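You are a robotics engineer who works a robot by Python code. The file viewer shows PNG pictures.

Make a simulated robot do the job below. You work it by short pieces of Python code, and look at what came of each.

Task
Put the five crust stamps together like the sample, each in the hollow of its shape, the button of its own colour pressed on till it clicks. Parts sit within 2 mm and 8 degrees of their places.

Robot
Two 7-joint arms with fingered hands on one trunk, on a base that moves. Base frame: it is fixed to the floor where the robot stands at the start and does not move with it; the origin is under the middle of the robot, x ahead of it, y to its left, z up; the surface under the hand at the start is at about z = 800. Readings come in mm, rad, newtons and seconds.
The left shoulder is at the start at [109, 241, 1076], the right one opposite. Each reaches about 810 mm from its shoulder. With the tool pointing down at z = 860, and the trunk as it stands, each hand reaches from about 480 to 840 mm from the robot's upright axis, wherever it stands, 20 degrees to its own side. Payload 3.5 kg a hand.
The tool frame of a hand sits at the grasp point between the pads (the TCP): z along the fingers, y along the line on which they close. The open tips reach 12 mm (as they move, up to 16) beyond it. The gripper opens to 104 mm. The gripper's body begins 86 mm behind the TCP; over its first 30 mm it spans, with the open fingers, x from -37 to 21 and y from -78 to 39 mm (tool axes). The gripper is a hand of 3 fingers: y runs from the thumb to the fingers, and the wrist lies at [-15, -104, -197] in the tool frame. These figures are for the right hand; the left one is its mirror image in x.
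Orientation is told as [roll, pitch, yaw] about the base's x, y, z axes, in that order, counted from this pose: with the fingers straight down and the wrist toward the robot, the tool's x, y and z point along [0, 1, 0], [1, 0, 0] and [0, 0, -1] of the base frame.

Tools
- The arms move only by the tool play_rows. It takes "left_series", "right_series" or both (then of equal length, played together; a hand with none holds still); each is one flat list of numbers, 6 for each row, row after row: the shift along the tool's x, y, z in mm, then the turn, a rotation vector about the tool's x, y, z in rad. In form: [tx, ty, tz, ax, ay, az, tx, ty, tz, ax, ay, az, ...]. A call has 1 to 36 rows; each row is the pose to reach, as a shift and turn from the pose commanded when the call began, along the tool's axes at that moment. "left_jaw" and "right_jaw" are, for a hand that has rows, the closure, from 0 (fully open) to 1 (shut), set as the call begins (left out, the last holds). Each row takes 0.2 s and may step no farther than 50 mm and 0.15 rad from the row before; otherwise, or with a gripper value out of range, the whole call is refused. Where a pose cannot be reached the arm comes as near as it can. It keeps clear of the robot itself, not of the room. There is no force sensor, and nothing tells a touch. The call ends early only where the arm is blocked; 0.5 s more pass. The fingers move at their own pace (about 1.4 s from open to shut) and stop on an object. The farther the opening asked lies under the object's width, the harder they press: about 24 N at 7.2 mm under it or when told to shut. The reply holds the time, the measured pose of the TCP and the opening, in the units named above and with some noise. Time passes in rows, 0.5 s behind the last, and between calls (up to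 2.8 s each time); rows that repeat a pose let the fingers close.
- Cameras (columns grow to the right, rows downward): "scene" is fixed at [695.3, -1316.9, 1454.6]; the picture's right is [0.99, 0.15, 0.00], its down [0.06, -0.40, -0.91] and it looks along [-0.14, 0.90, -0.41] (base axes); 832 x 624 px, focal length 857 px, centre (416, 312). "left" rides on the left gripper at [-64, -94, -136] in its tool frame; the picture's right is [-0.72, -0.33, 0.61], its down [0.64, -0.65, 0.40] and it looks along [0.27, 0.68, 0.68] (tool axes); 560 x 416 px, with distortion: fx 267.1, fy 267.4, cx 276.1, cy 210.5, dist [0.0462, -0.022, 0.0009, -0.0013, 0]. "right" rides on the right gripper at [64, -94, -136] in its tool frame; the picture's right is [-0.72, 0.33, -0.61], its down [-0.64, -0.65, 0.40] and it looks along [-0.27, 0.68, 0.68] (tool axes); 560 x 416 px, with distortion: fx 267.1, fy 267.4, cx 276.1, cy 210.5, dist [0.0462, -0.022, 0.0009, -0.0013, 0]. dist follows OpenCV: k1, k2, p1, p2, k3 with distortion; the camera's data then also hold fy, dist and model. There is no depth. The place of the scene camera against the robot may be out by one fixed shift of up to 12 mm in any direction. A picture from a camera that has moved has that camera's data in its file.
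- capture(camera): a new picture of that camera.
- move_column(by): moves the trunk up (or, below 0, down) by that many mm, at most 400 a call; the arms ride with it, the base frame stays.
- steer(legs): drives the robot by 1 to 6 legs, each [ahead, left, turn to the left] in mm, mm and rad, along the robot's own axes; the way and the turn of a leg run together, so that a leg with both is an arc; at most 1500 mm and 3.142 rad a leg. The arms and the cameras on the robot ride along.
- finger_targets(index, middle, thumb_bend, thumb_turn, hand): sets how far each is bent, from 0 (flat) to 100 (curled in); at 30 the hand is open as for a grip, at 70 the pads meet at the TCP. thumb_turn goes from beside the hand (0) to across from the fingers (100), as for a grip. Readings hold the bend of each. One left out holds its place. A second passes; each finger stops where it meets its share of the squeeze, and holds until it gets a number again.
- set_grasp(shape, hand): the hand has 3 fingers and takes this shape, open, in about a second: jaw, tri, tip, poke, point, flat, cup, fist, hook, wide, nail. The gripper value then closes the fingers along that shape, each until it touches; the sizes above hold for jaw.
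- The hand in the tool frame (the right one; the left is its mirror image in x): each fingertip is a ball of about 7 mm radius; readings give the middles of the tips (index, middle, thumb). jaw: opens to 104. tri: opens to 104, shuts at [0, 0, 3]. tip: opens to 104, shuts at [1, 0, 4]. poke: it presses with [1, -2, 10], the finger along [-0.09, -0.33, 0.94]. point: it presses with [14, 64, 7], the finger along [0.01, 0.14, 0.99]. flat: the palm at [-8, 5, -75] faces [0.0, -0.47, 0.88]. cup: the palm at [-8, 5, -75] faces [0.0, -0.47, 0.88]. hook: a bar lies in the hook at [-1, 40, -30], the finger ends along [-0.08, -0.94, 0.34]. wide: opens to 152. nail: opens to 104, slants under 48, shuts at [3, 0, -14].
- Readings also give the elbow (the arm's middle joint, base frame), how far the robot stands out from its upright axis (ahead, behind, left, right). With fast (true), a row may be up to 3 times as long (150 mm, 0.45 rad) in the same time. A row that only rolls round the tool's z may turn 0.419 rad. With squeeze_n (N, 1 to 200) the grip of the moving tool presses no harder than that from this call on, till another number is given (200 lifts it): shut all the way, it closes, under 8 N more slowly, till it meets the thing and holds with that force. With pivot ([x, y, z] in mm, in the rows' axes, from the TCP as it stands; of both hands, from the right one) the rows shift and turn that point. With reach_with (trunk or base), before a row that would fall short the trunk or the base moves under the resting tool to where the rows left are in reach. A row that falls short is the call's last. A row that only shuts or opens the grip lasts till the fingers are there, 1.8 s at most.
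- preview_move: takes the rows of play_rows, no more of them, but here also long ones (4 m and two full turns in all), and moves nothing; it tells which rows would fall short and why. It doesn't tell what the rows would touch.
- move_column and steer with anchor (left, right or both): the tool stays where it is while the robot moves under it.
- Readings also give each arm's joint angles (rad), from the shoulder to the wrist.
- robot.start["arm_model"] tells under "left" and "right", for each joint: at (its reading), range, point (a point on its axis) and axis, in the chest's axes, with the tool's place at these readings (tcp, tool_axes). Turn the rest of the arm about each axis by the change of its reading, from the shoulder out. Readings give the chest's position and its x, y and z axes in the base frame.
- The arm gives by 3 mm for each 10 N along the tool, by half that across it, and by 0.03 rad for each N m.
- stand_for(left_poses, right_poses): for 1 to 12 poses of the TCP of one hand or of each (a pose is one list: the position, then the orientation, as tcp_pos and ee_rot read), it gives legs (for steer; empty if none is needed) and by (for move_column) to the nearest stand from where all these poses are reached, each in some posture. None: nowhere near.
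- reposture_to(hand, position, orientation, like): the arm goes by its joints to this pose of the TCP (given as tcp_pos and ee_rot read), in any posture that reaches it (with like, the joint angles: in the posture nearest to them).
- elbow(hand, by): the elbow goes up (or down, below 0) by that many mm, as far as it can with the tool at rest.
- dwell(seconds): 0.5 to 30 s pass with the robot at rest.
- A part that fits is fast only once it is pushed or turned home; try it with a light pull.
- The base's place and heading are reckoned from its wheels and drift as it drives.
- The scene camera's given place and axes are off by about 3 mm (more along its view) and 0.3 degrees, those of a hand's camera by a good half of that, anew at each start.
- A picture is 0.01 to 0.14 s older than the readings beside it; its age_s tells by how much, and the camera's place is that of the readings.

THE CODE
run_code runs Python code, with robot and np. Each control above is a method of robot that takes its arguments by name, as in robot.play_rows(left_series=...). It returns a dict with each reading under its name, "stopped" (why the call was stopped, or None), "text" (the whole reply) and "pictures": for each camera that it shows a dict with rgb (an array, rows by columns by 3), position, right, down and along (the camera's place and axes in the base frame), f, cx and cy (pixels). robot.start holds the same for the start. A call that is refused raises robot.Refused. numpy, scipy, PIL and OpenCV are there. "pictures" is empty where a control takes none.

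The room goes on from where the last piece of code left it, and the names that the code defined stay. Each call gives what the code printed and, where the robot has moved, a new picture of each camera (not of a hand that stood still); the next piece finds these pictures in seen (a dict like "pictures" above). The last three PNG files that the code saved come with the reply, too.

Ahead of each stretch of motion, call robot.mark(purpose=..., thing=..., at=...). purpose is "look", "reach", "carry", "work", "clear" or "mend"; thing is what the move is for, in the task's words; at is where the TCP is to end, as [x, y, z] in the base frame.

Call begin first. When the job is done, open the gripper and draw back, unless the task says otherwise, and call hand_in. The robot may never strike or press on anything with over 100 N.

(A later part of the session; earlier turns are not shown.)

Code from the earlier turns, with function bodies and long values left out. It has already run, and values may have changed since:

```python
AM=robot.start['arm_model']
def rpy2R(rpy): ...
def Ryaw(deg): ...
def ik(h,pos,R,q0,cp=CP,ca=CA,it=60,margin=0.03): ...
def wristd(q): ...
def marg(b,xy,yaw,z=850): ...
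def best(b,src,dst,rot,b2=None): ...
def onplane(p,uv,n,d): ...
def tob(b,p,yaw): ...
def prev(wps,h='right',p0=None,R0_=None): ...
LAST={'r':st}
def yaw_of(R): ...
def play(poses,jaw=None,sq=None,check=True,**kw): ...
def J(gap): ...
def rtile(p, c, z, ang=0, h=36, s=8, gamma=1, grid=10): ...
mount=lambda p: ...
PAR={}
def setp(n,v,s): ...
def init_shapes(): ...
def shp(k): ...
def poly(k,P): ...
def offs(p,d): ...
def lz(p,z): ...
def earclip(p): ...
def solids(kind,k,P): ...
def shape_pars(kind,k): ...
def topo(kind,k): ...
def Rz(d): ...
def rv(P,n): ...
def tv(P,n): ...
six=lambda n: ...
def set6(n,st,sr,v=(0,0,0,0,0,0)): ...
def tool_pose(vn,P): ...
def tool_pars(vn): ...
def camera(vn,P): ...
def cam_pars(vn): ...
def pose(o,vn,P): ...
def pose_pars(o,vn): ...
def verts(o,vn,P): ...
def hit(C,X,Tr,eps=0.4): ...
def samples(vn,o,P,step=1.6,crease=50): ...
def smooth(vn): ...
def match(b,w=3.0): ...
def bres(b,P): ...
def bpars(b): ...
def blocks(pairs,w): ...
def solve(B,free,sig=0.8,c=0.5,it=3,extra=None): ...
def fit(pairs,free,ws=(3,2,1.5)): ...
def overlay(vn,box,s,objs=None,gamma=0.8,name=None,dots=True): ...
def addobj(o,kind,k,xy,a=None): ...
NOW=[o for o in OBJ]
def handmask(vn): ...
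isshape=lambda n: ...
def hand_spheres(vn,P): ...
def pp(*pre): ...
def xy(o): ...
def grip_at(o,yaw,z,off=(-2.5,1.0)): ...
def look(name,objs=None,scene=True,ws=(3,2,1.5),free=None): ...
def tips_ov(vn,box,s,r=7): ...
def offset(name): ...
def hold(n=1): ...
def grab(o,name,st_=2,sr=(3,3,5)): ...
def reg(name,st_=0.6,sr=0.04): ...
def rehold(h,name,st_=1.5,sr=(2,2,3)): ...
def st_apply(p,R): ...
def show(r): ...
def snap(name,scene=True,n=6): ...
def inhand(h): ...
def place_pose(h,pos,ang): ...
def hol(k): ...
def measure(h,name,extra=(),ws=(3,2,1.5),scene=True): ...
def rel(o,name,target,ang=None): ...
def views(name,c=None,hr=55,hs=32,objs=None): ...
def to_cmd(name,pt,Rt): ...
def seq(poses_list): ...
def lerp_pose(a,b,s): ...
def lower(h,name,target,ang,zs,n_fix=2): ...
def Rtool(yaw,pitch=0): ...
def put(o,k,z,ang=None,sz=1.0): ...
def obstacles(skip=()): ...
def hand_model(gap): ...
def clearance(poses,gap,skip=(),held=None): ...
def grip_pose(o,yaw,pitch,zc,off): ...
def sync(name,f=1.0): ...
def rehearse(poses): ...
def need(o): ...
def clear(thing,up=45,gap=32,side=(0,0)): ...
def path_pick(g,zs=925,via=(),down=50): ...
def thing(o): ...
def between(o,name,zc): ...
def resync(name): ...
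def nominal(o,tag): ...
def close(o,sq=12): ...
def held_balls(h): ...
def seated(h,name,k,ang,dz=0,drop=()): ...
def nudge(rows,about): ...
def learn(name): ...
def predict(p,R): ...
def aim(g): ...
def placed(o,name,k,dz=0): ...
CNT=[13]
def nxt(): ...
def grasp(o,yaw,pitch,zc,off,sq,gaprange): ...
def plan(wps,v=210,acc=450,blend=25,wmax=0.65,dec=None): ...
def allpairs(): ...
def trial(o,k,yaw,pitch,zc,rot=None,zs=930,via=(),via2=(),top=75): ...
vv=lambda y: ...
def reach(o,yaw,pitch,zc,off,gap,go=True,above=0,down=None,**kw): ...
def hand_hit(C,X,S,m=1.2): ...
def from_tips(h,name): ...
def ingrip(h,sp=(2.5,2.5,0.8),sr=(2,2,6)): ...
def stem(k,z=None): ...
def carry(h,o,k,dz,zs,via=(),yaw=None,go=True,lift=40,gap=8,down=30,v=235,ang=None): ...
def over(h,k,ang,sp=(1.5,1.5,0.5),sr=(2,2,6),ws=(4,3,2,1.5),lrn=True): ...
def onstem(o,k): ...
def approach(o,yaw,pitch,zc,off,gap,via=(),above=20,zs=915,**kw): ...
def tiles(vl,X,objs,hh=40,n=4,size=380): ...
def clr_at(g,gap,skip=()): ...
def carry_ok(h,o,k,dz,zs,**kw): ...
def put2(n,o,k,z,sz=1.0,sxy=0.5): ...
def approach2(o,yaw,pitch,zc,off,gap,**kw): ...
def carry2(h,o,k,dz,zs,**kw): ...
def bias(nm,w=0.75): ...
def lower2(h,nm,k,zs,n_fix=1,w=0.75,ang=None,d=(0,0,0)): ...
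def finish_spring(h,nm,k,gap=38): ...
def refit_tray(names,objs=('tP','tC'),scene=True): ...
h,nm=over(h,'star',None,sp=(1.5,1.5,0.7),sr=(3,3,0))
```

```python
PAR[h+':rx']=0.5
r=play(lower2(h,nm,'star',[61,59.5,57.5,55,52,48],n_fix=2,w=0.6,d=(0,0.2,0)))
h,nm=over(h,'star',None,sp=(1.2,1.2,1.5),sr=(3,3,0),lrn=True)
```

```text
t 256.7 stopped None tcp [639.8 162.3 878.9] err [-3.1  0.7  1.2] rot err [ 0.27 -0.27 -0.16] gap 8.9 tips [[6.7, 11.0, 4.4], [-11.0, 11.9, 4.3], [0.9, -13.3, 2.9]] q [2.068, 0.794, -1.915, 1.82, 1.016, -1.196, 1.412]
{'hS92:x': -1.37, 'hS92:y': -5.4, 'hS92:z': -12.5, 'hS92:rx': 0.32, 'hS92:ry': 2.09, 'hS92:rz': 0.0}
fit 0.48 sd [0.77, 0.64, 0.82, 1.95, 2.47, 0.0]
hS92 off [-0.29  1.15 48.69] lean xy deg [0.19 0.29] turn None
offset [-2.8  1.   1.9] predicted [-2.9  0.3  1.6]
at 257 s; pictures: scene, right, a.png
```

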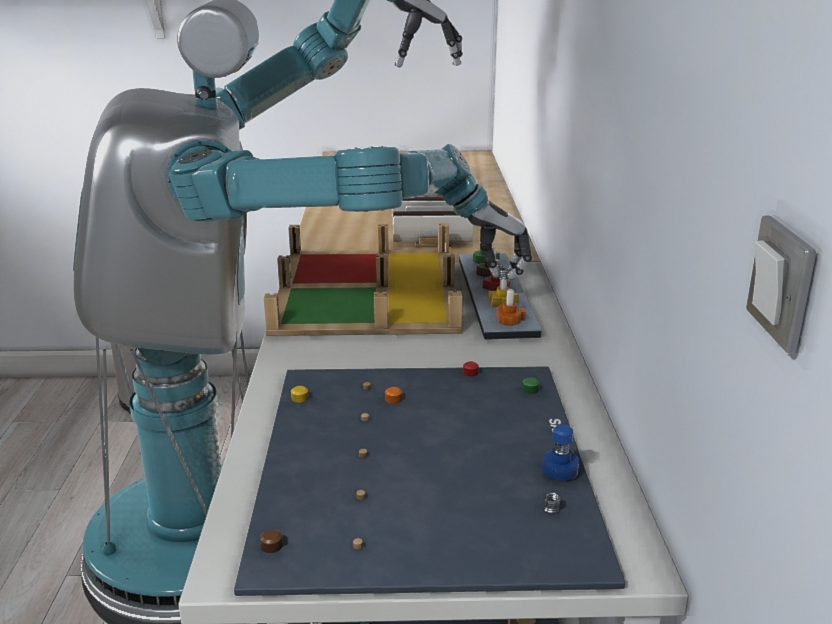

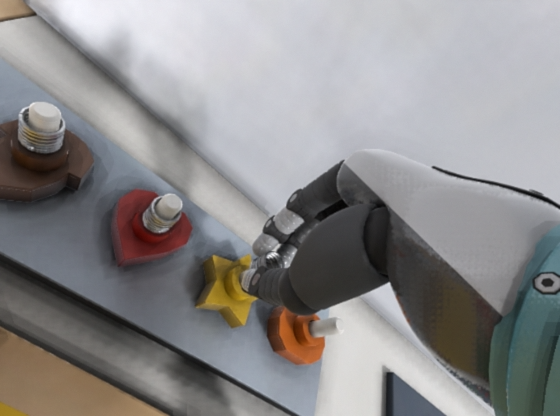

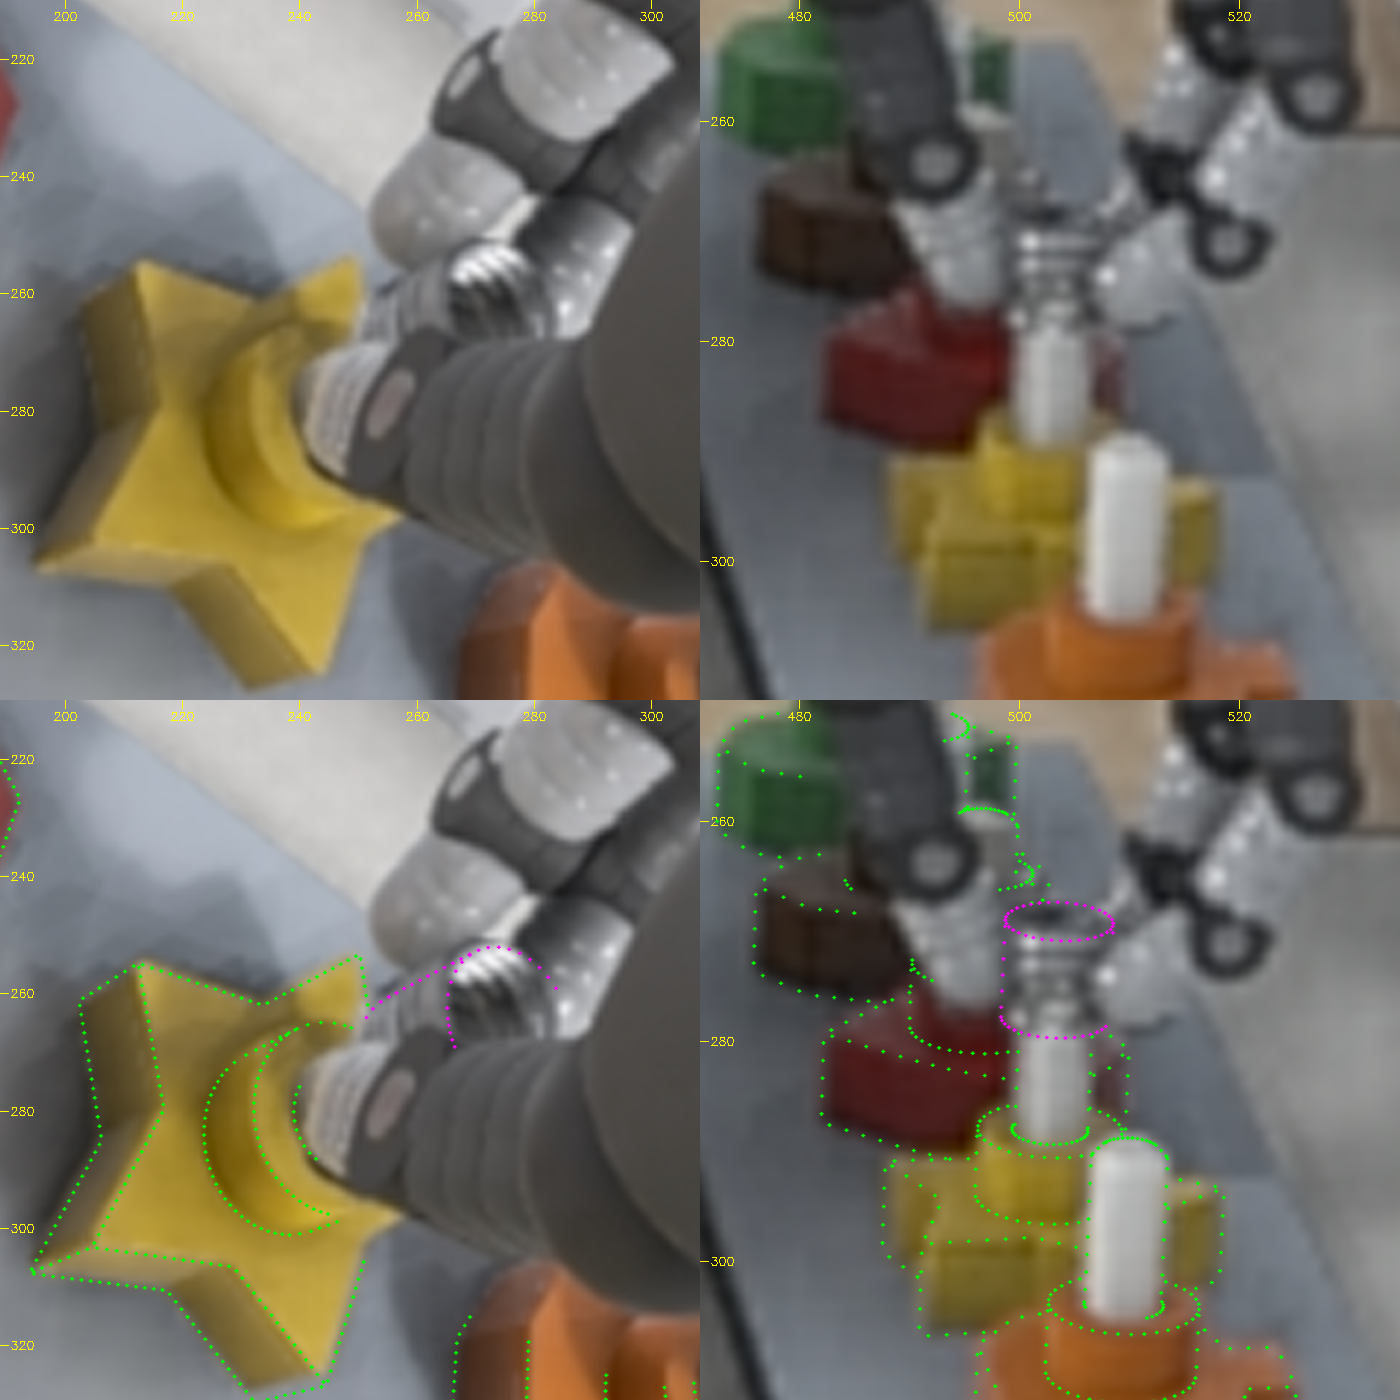

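```python
finish_spring(h,nm,'star',gap=36)
for yaw,pitch in ((-35,-2),(-30,-2),(-40,-2),(-35,-4),(-35,-6)):
    g=aim(grip_pose('S4',yaw,pitch,10.3,(-1.8,-1)))
    print(yaw,pitch,rehearse([(np.r_[690,-200,915],Rtool(-15,-2)),(g[0]+[-30,30,80],g[1]),(g[0]+[0,0,40],g[1]),g]))
print({k:v for k,v in LAST['r'].items() if k not in ('pictures','text')})
```

```text
t 257.9 stopped None tcp [639.  161.2 858.5] err [-4.2  0.2  0.5] rot err [-0.04  0.14  0.  ] gap 8.9 tips [[6.7, 11.0, 4.4], [-11.0, 11.9, 4.3], [1.3, -13.6, 3.6]] q [2.028, 0.791, -1.923, 1.815, 0.981, -1.182, 1.428]
{'hS93:x': -1.05, 'hS93:y': -4.9, 'hS93:z': -12.38, 'hS93:rx': 0.76, 'hS93:ry': 1.99, 'hS93:rz': 0.0}
fit 0.42 sd [0.79, 0.65, 0.86, 2.2, 2.62, 0.0]
hS93 off [-0.72 -0.29 29.56] lean xy deg [0.44 0.32] turn None
offset [-3.8 -0.3  2.3]
t 260.6 stopped None tcp [641.6 160.6 898.8] err [-1.6 -0.4  0.8] rot err [-0.04  0.14  0.  ] gap 36.3 tips [[6.3, 25.3, 3.9], [-10.6, 25.5, 4.0], [0.2, -25.3, 1.9]] q [2.094, 0.794, -1.888, 1.81, 1.066, -1.229, 1.365]
fit 0.43 tool [640.  161.  899.8] minus cmd [-3.1 -0.1  1.7] rpy [-0.99 -1.45  9.95]
{'v94:x': -0.64, 'v94:y': -0.14, 'v94:z': -0.99, 'v94:rx': 0.0, 'v94:ry': 0.0, 'v94:rz': 0.0}
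{'tSstar:x': 640.22, 'tSstar:y': 155.7, 'tSstar:z': 847.53, 'tSstar:rx': 0.09, 'tSstar:ry': -0.02, 'tSstar:rz': 0.0}
fit 0.44 sd [0.45, 0.38, 0.85, 0.95, 0.98, 0.0]
tSstar off [ 0.82 -0.92  0.3 ] lean xy deg [-0.02 -0.09] turn -12.48
offset [-3.1 -0.1  1.7] predicted [-2.9  0.4  1.6]
-35 -2 every row is in reach
-30 -2 right hand would fall short: row 4 (row 4: the arm is stretched; short by 18.0 mm and 0.0 rad; the last pose is in reach with the trunk moved by -50.0 mm; with reach_with the robot looks for a place from which the rows are in reach)
-40 -2 every row is in reach
-35 -4 every row is in reach
-35 -6 every row is in reach
{'stopped': None, 'clock': 260.6, 'left_tcp_pos': [460.7, 432.2, 1210.4], 'left_ee_rot': [0.001, 0.001, 0.404], 'left_finger_gap': 103.6, 'left_shape': 'jaw', 'left_bend': [30.0, 30.0, 30.0, 97.0], 'left_fingertips': [[-6.0, 57.5, 2.9], [11.3, 59.3, 3.7], [0.1, -59.0, 1.4]], 'left_joint angles': [2.227, 0.209, -0.965, 1.272, 1.148, -2.007, 0.894], 'left_elbow': [210.9, 543.1, 1211.1], 'right_tcp_pos': [640.8, 161.6, 898.8], 'right_ee_rot': [-0.016, -0.023, 0.179], 'right_finger_gap': 36.3, 'right_shape': 'jaw', 'right_bend': [56.0, 56.0, 56.0, 100.0], 'right_fingertips': [[6.3, 25.3, 3.9], [-10.6, 25.5, 4.0], [0.2, -25.3, 1.9]], 'right_joint angles': [2.094, 0.794, -1.888, 1.81, 1.066, -1.229, 1.365], 'right_elbow': [454.9, -134.5, 1132.0], "right joints allow a turn about the tool's z of": [2.094, -2.269], 'trunk travel left (down, up)': [-177.0, 578.0], 'robot x, y, heading': [-25.5, 137.5, 0.404], 'stands out': [679.0, 240.0, 357.0, 508.0], 'chest position': [58.1, 171.7, 1084.3], 'chest axes': [[0.8911, 0.3815, -0.2456], [-0.3935, 0.9193, 0.0], [0.2258, 0.0966, 0.9694]]}
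at 261 s; pictures: scene, right, a.png
```

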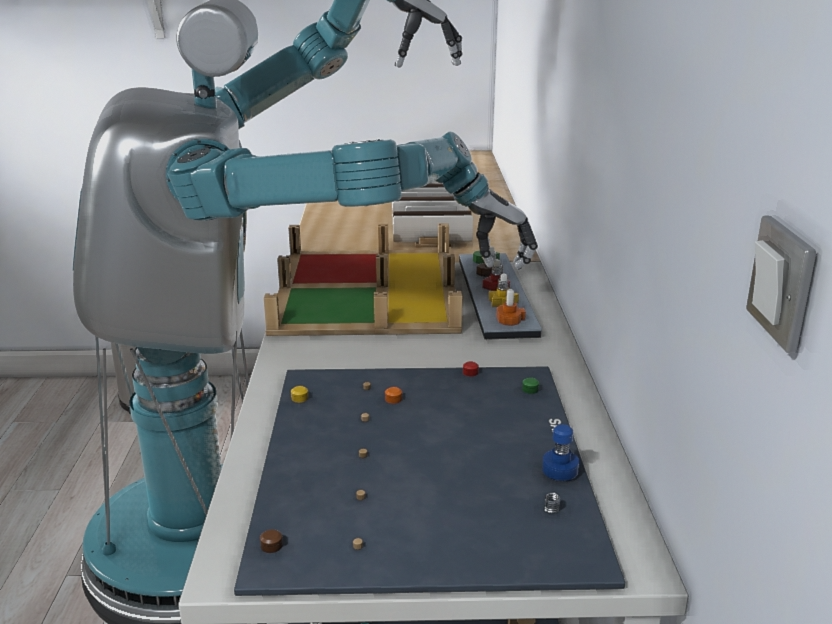

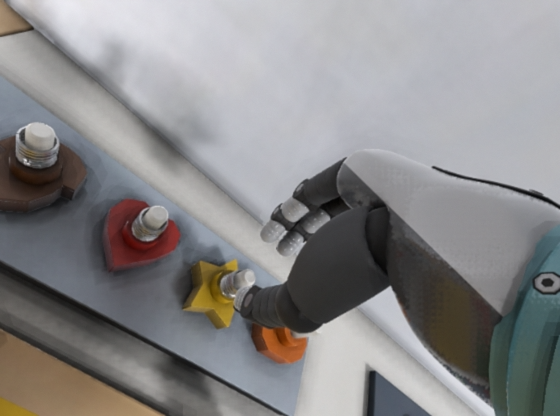

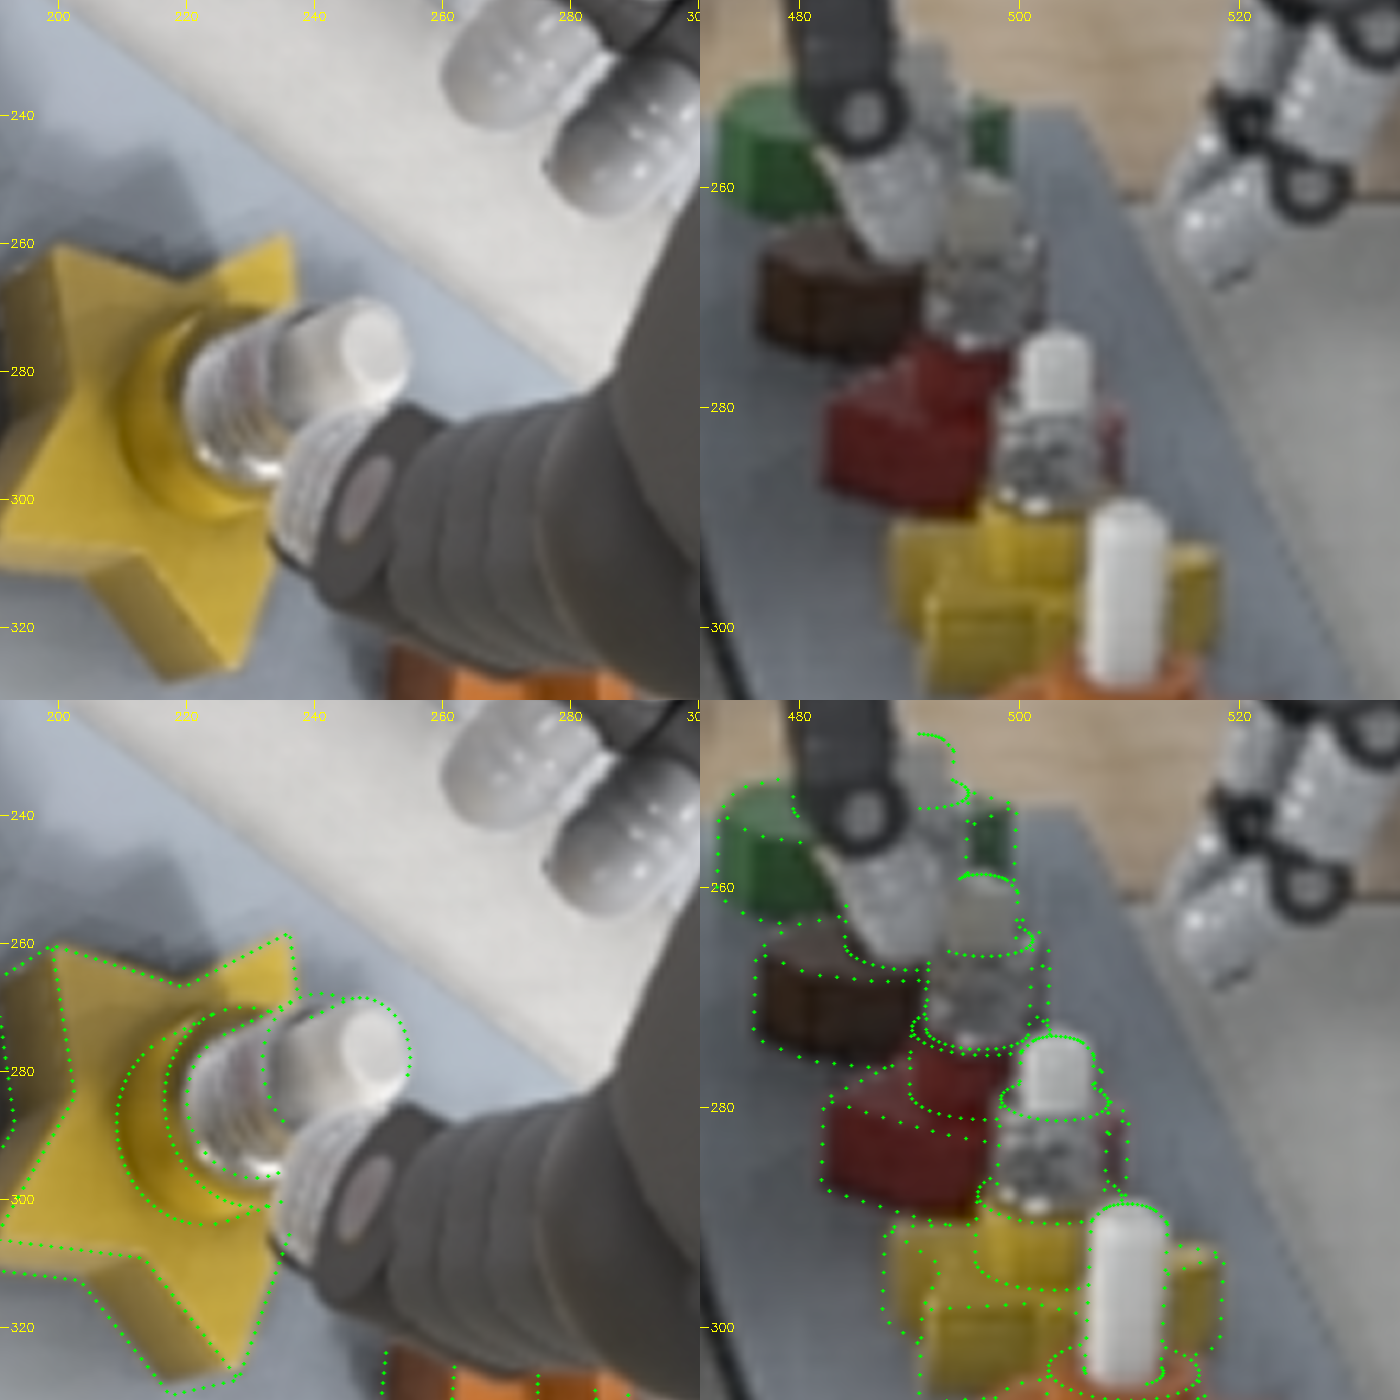

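```python
u=np.array([np.cos(np.radians(-35)),np.sin(np.radians(-35)),0])
for yaw,pitch in ((-35,-2),(-40,-2),(-45,-2),(-50,-2),(-55,-2),(-60,-2),(-45,-4)):
    out=[]
    for m in (0,5,10,15,25):
        g=aim(grip_pose('S4',yaw,pitch,10.3,(-1.8,-1)));g=(g[0]+m*u,g[1])
        t=rehearse([(np.r_[690,-200,915],Rtool(-15,-2)),(g[0]+[-30,30,80],g[1]),(g[0]+[0,0,40],g[1]),g])
        out.append('ok' if t.startswith('every') else t.split('short by')[1][:8] if 'short by' in t else t[:60])
    print(yaw,pitch,out,clr_at(grip_pose('S4',yaw,pitch,10.3,(-1.8,-1)),36,('S4',))[:2])
```

```text
-35 -2 ['ok', ' 5.0 mm ', ' 12.0 mm', ' 19.0 mm', ' 34.0 mm'] [('sample', 34), ('wall', 70)]
-40 -2 ['ok', ' 4.0 mm ', ' 10.0 mm', ' 18.0 mm', ' 33.0 mm'] [('sample', 31), ('wall', 73)]
-45 -2 ['ok', ' 4.0 mm ', ' 10.0 mm', ' 18.0 mm', ' 33.0 mm'] [('sample', 29), ('wall', 76)]
-50 -2 ['ok', ' 5.0 mm ', ' 12.0 mm', ' 19.0 mm', ' 34.0 mm'] [('sample', 26), ('wall', 79)]
-55 -2 ['ok', ' 7.0 mm ', ' 14.0 mm', ' 21.0 mm', ' 38.0 mm'] [('sample', 23), ('wall', 83)]
-60 -2 [' 4.0 mm ', ' 10.0 mm', ' 17.0 mm', ' 25.0 mm', ' 39.0 mm'] [('sample', 21), ('wall', 75)]
-45 -4 ['ok', 'ok', ' 19.0 mm', ' 8.0 mm ', ' 23.0 mm'] [('sample', 28), ('wall', 77)]
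(h, pos, R, q0, cp=array([8.9000e+01, 6.0000e-01, 1.0816e+03]), ca=array([[ 0.9685,  0.    ,  0.2489],
       [ 0.    ,  1.    ,  0.    ],
       [-0.2489,  0.    ,  0.9685]]), it=60, margin=0.03)
at 261 s; pictures: scene
```

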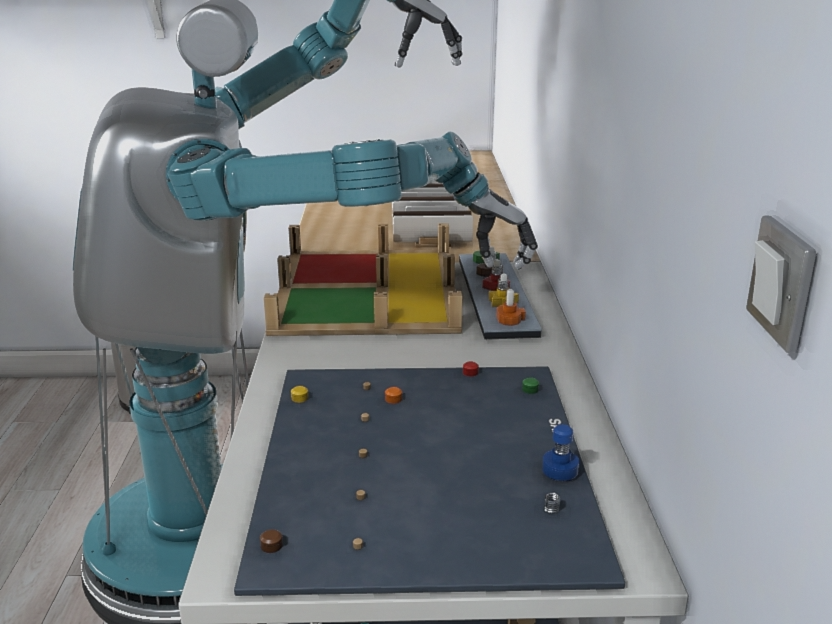

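```python
rd=LAST['r'];cp=np.array(rd['chest position']);ca=np.array(rd['chest axes']).T
print(AM['right']['range'])
q0=[2.3,1.9,-1.9,0.8,1.0,-1.1,0.6]
pr,Rr=st_apply(rd['right_tcp_pos'],rpy2R(rd['right_ee_rot']));dpos=pr-np.array(rd['right_tcp_pos']);dR=Rr@rpy2R(rd['right_ee_rot']).T
for pitch in (-2,-4,-5,-6,-8):
    g=aim(grip_pose('S4',-42,pitch,10.3,(-1.8,-1)));p=dR.T@(g[0]-pr)+np.array(rd['right_tcp_pos'])
    q,ok=ik('right',p,dR.T@g[1],q0,cp,ca);print(pitch,ok,q.round(2),round(wristd(q)))
    out=[]
    for m in (0,5,10,15,20):
        gg=(g[0]+m*u,g[1]);t=rehearse([(np.r_[690,-200,915],Rtool(-15,-2)),(gg[0]+[-30,30,80],g[1]),(gg[0]+[0,0,40],g[1]),(gg[0]+[0,0,20],g[1]),gg])
        out.append('ok' if t.startswith('every') else t.split('short by')[1][:8] if 'short by' in t else t[:60])
    print(out)
```

```text
[[-1.15192, 2.96706], [-0.40143, 2.56563], [-2.56563, 2.56563], [0.03491, 2.51327], [-2.86234, 2.86234], [-2.00713, 2.00713], [-3.00197, 3.00197]]
-2 False [ 1.73  1.09 -2.29  0.2   2.17 -0.72  0.28] 583
['ok', ' 4.0 mm ', ' 10.0 mm', ' 18.0 mm', ' 25.0 mm']
-4 True [ 1.85  1.15 -2.36  0.38  2.02 -0.64  0.43] 581
['ok', 'ok', 'ok', ' 8.0 mm ', ' 16.0 mm']
-5 True [ 1.91  1.18 -2.41  0.47  1.92 -0.61  0.53] 578
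['ok', 'ok', 'ok', ' 4.0 mm ', ' 10.0 mm']
-6 True [ 1.96  1.21 -2.44  0.54  1.84 -0.58  0.6 ] 575
['ok', 'ok', 'ok', 'ok', ' 6.0 mm ']
-8 True [ 2.04  1.24 -2.49  0.64  1.67 -0.55  0.75] 569
['ok', 'ok', 'ok', 'ok', 'ok']
at 261 s; pictures: scene
```

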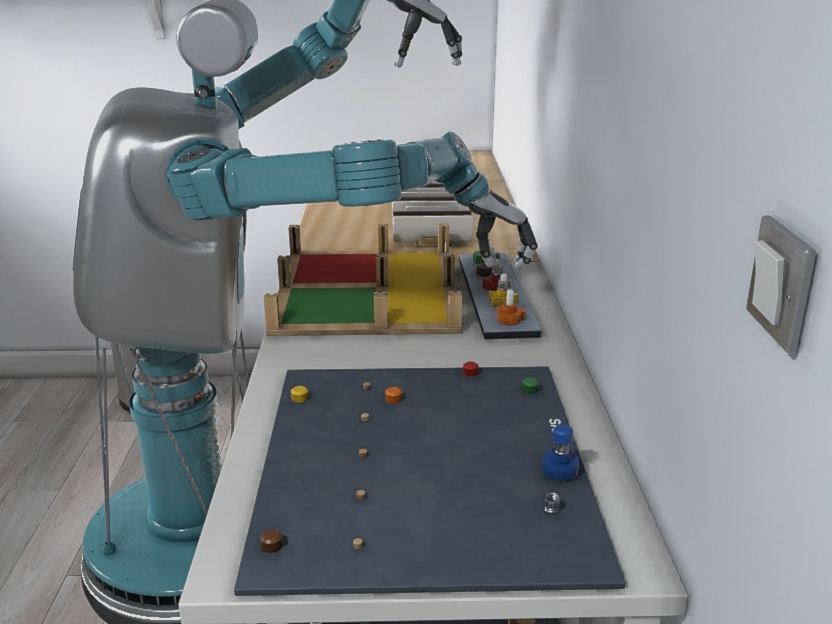

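```python
for via in ((),[((680,-370,915),Rtool(-35,-5))]):
    reach('S4',-40,-5.5,10.5,(-1.5,-1),36,go=False,above=22,zs=915,via=via)
```

```text
22 [('S4', 13), ('tPstar', 20), ('tSstar', 27), ('sample', 27)]
every row is in reach
22 [('S4', 13), ('tPstar', 20), ('tSstar', 27), ('sample', 29)]
every row is in reach
at 261 s; pictures: scene
```

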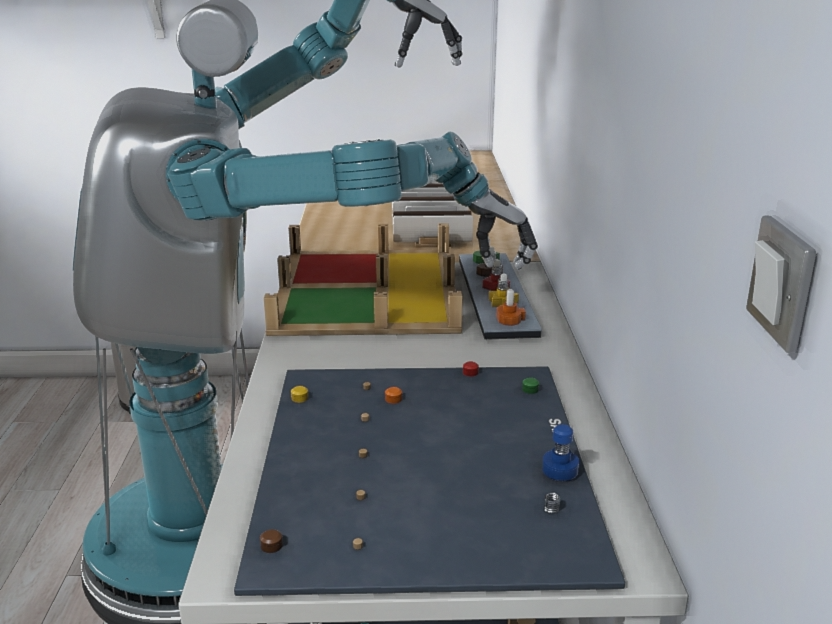

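```python
r=approach2('S4',-40,-5.5,10.5,(-1.5,-1),36,above=22,zs=920)
```

```text
22 [('S4', 13), ('tPstar', 20), ('tSstar', 27), ('sample', 31)]
t 265.3 stopped None tcp [ 732.8 -443.   845.6] err [-5.5 -0.4 -0.2] rot err [ 0.11 -0.11 -0.2 ] gap 36.3 tips [[6.3, 25.3, 3.9], [-10.6, 25.5, 4.0], [0.2, -25.3, 1.9]] q [1.785, 1.297, -1.827, 0.586, 1.435, -0.735, 0.564]
fit 0.67 tool [ 734.1 -442.4  847. ] minus cmd [-4.2  0.2  1.1] rpy [ 1.000e-02 -5.630e+00 -4.015e+01]
{'v95:x': 0.24, 'v95:y': -0.16, 'v95:z': 0.21, 'v95:rx': -0.0, 'v95:ry': -0.0, 'v95:rz': 0.0}
moved [ 0.05 -0.06]
{'S4:x': 734.38, 'S4:y': -443.9}
at 265 s; pictures: scene, right, a.png
```

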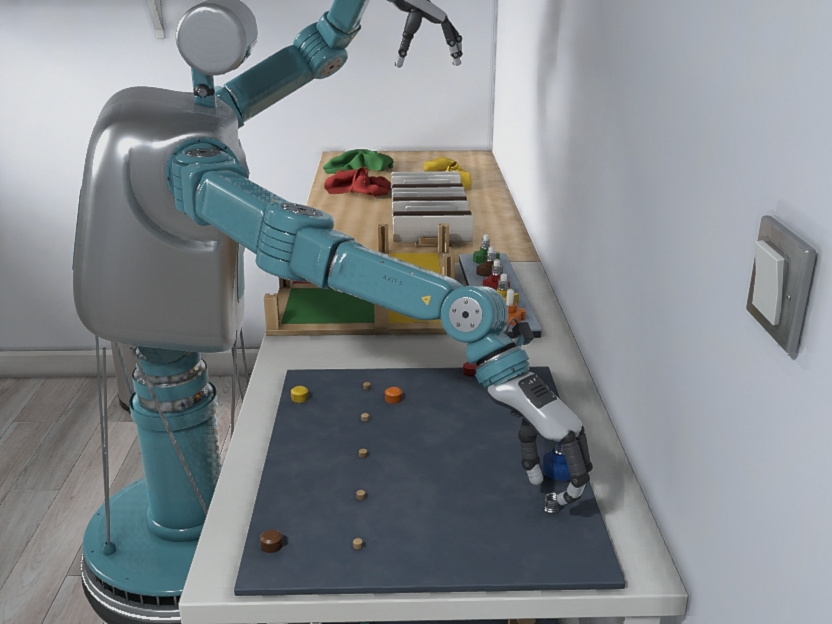

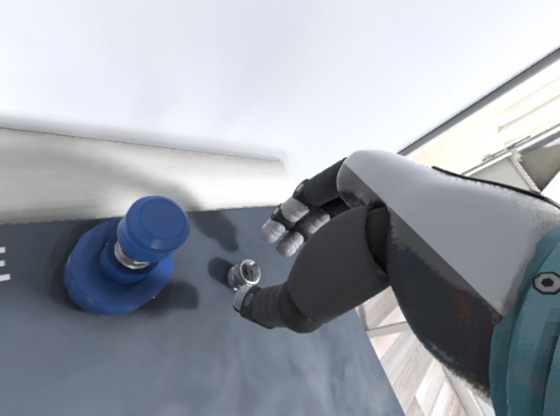

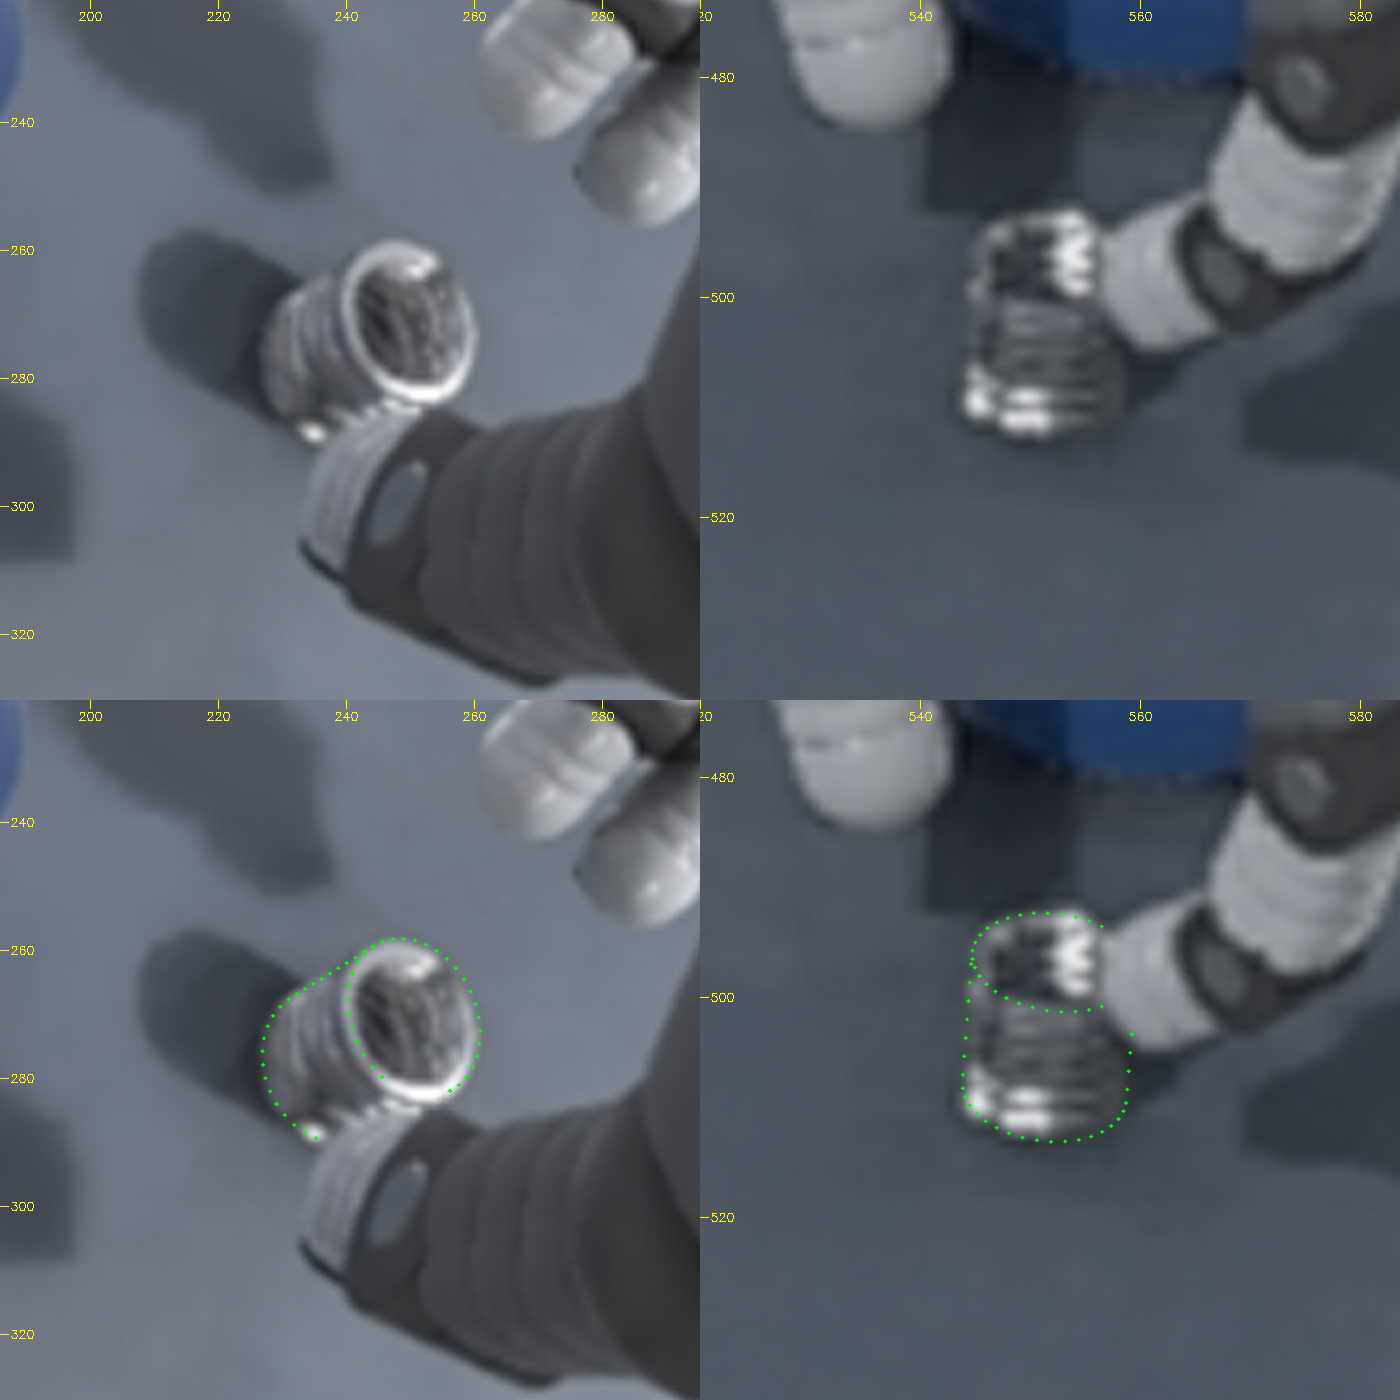

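```python
NOW.append('xB')
h=grasp('S4',-40,-5.5,10.5,(-1.5,-1.0),8,(6,20))
h=ingrip(h,sr=(2,2,0));learn(str(CNT[0]))
```

```text
fit 0.57 tool [ 734.  -443.5  847.3] minus cmd [-4.3 -0.8  1.4] rpy [ 1.000e-02 -5.630e+00 -4.015e+01]
{'v96:x': 0.14, 'v96:y': -1.19, 'v96:z': 0.51, 'v96:rx': 0.01, 'v96:ry': -0.0, 'v96:rz': 0.0}
offset [-4.3 -0.8  1.4] predicted [-2.4 -0.5  0.8]
moved [-0.07 -0.04]
{'S4:x': 734.31, 'S4:y': -443.94}
t 266.5 stopped None tcp [ 735.6 -441.7  823.8] err [-3.8  0.9  0.4] rot err [ 0.11 -0.11 -0.2 ] gap 36.4 tips [[6.3, 25.3, 3.9], [-10.6, 25.5, 4.0], [0.2, -25.3, 1.9]] q [1.691, 1.257, -1.808, 0.515, 1.51, -0.682, 0.534]
t 268.3 stopped None tcp [ 735.9 -443.2  824.3] err [-3.5 -0.6  0.9] rot err [ 0.11 -0.11 -0.2 ] gap 11.9 tips [[6.1, 13.2, 3.9], [-10.8, 9.8, 3.9], [0.0, -14.2, 2.9]] q [1.689, 1.257, -1.81, 0.517, 1.51, -0.681, 0.536]
fit 0.39 tool [ 735.2 -444.2  825.2] minus cmd [-4.2 -1.7  1.8] rpy [ -0.13  -5.63 -40.24]
{'v97:x': -1.2, 'v97:y': -0.09, 'v97:z': 0.1, 'v97:rx': -0.0, 'v97:ry': -0.0, 'v97:rz': 0.01}
axis from tips [-0.  0.]
{'hS97:x': -1.24, 'hS97:y': -0.83, 'hS97:z': -13.98, 'hS97:rx': 0.16, 'hS97:ry': 5.19, 'hS97:rz': 40.0}
fit 0.41 sd [0.66, 0.45, 0.5, 1.4, 1.64, 0.0]
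offset [-4.2 -1.7  1.7] predicted [-3.3 -0.6  1.1]
at 268 s; pictures: scene, right, a.png
```

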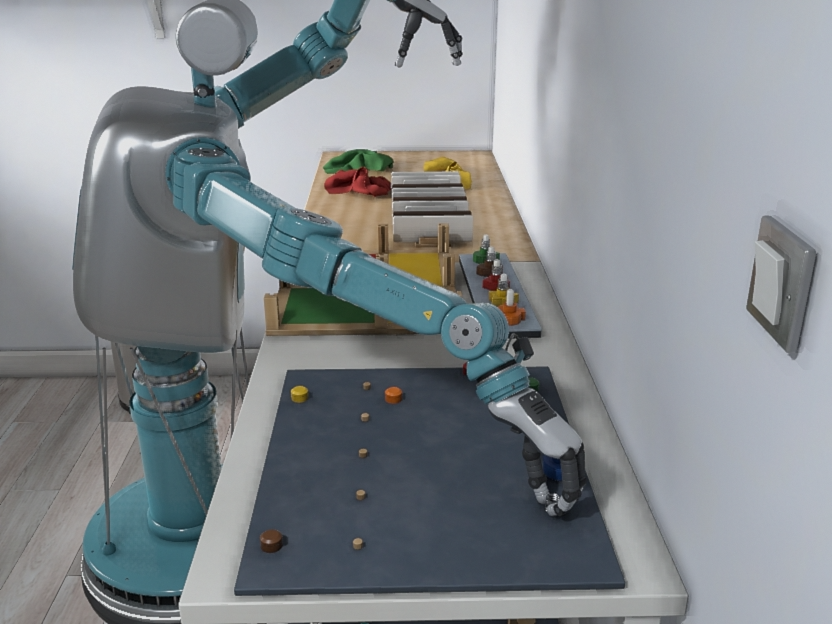

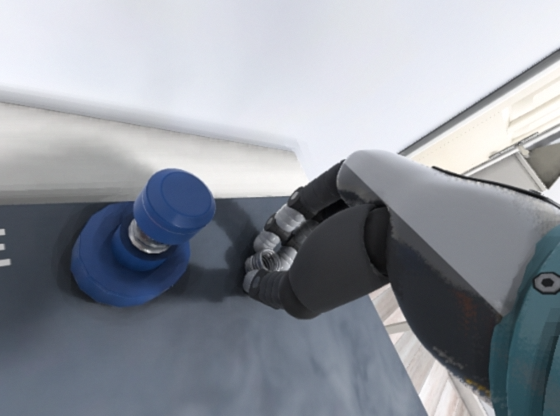

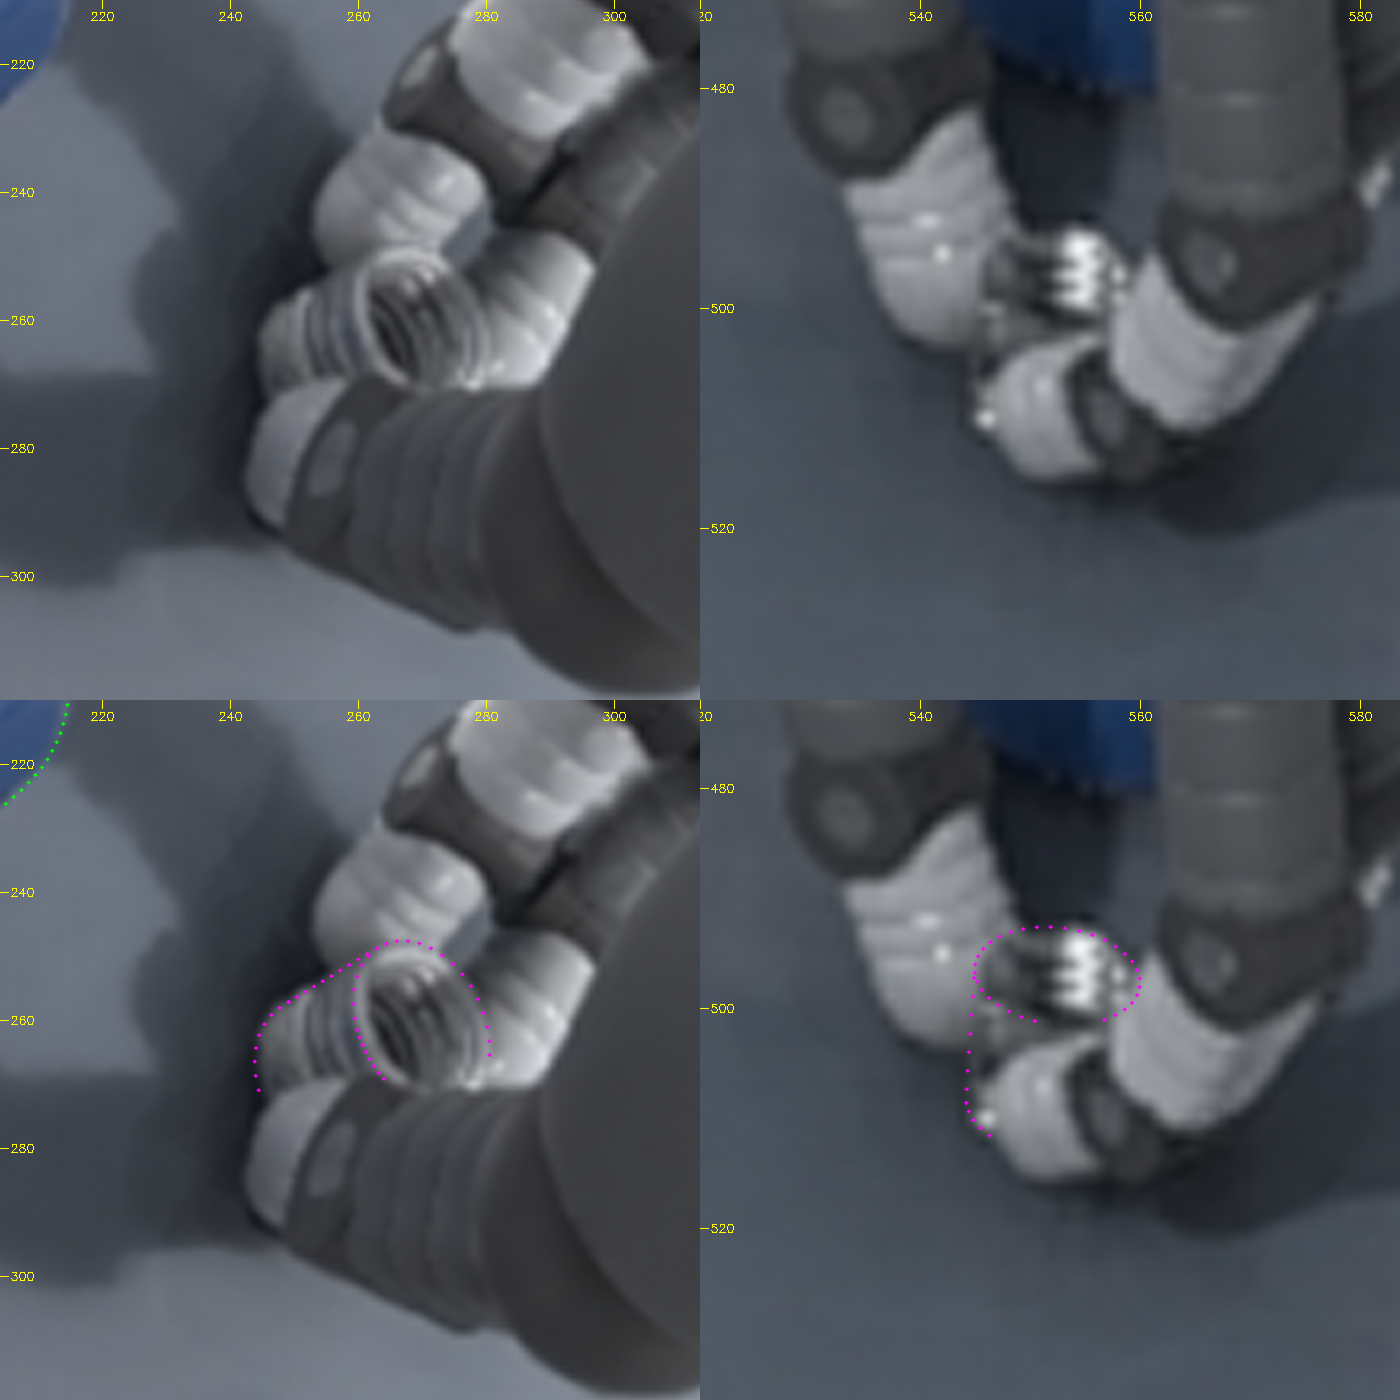

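```python
for kw in (dict(lift=40),dict(lift=60),dict(lift=40,via=[((680,-395,918),Rtool(-35,-5.5))])):
    carry(h,'S4','pumpkin',62,918,gap=14,yaw=10,down=20,go=False,**kw)
```

```text
21 place yaw 10 [('sample', 23), ('xB', 25), ('frame', 47), ('wall', 56)]
every row is in reach
21 place yaw 10 [('sample', 24), ('xB', 26), ('frame', 47), ('wall', 56)]
every row is in reach
22 place yaw 10 [('sample', 31), ('xB', 35), ('frame', 47), ('wall', 56)]
every row is in reach
at 268 s; pictures: scene
```

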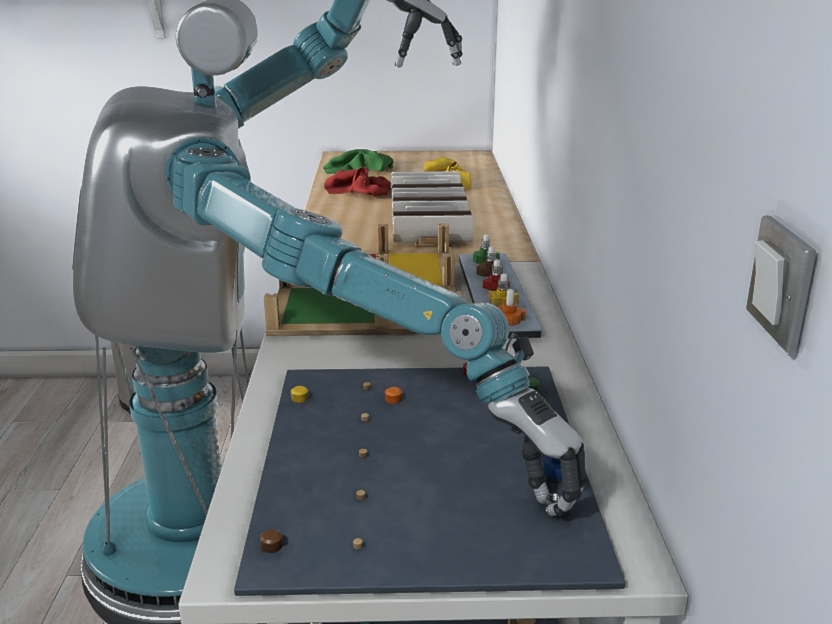

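```python
ang=carry_ok(h,'S4','pumpkin',62,918,gap=14,yaw=10,down=20,sq=6,pre=(0.5,),via=[((680,-395,918),Rtool(-35,-5.5))])
h,nm=over(h,'pumpkin',None,sp=(1.5,1.5,0.7),sr=(3,3,0))
```

```text
23 place yaw 10 [('sample', 31), ('xB', 35), ('frame', 47), ('wall', 56)]
t 273.4 stopped None tcp [656.4  86.2 892.9] err [-2.2  1.2 -0.1] rot err [0.17 0.18 0.03] gap 12.0 tips [[6.1, 12.1, 3.1], [-10.8, 9.8, 3.9], [0.5, -15.3, 3.0]] q [1.972, 1.056, -1.772, 1.916, 0.93, -1.182, 1.248]
{'hS98:x': -1.01, 'hS98:y': -1.21, 'hS98:z': -13.9, 'hS98:rx': 1.22, 'hS98:ry': 5.21, 'hS98:rz': 40.0}
fit 0.53 sd [0.82, 0.55, 0.58, 2.08, 2.4, 0.0]
hS98 off [-0.29  0.76 61.51] lean xy deg [ 0.21 -1.  ] turn None
offset [-3.5  1.4  0.9] predicted [-2.9  0.3  1.5]
at 273 s; pictures: scene, right, a.png
```

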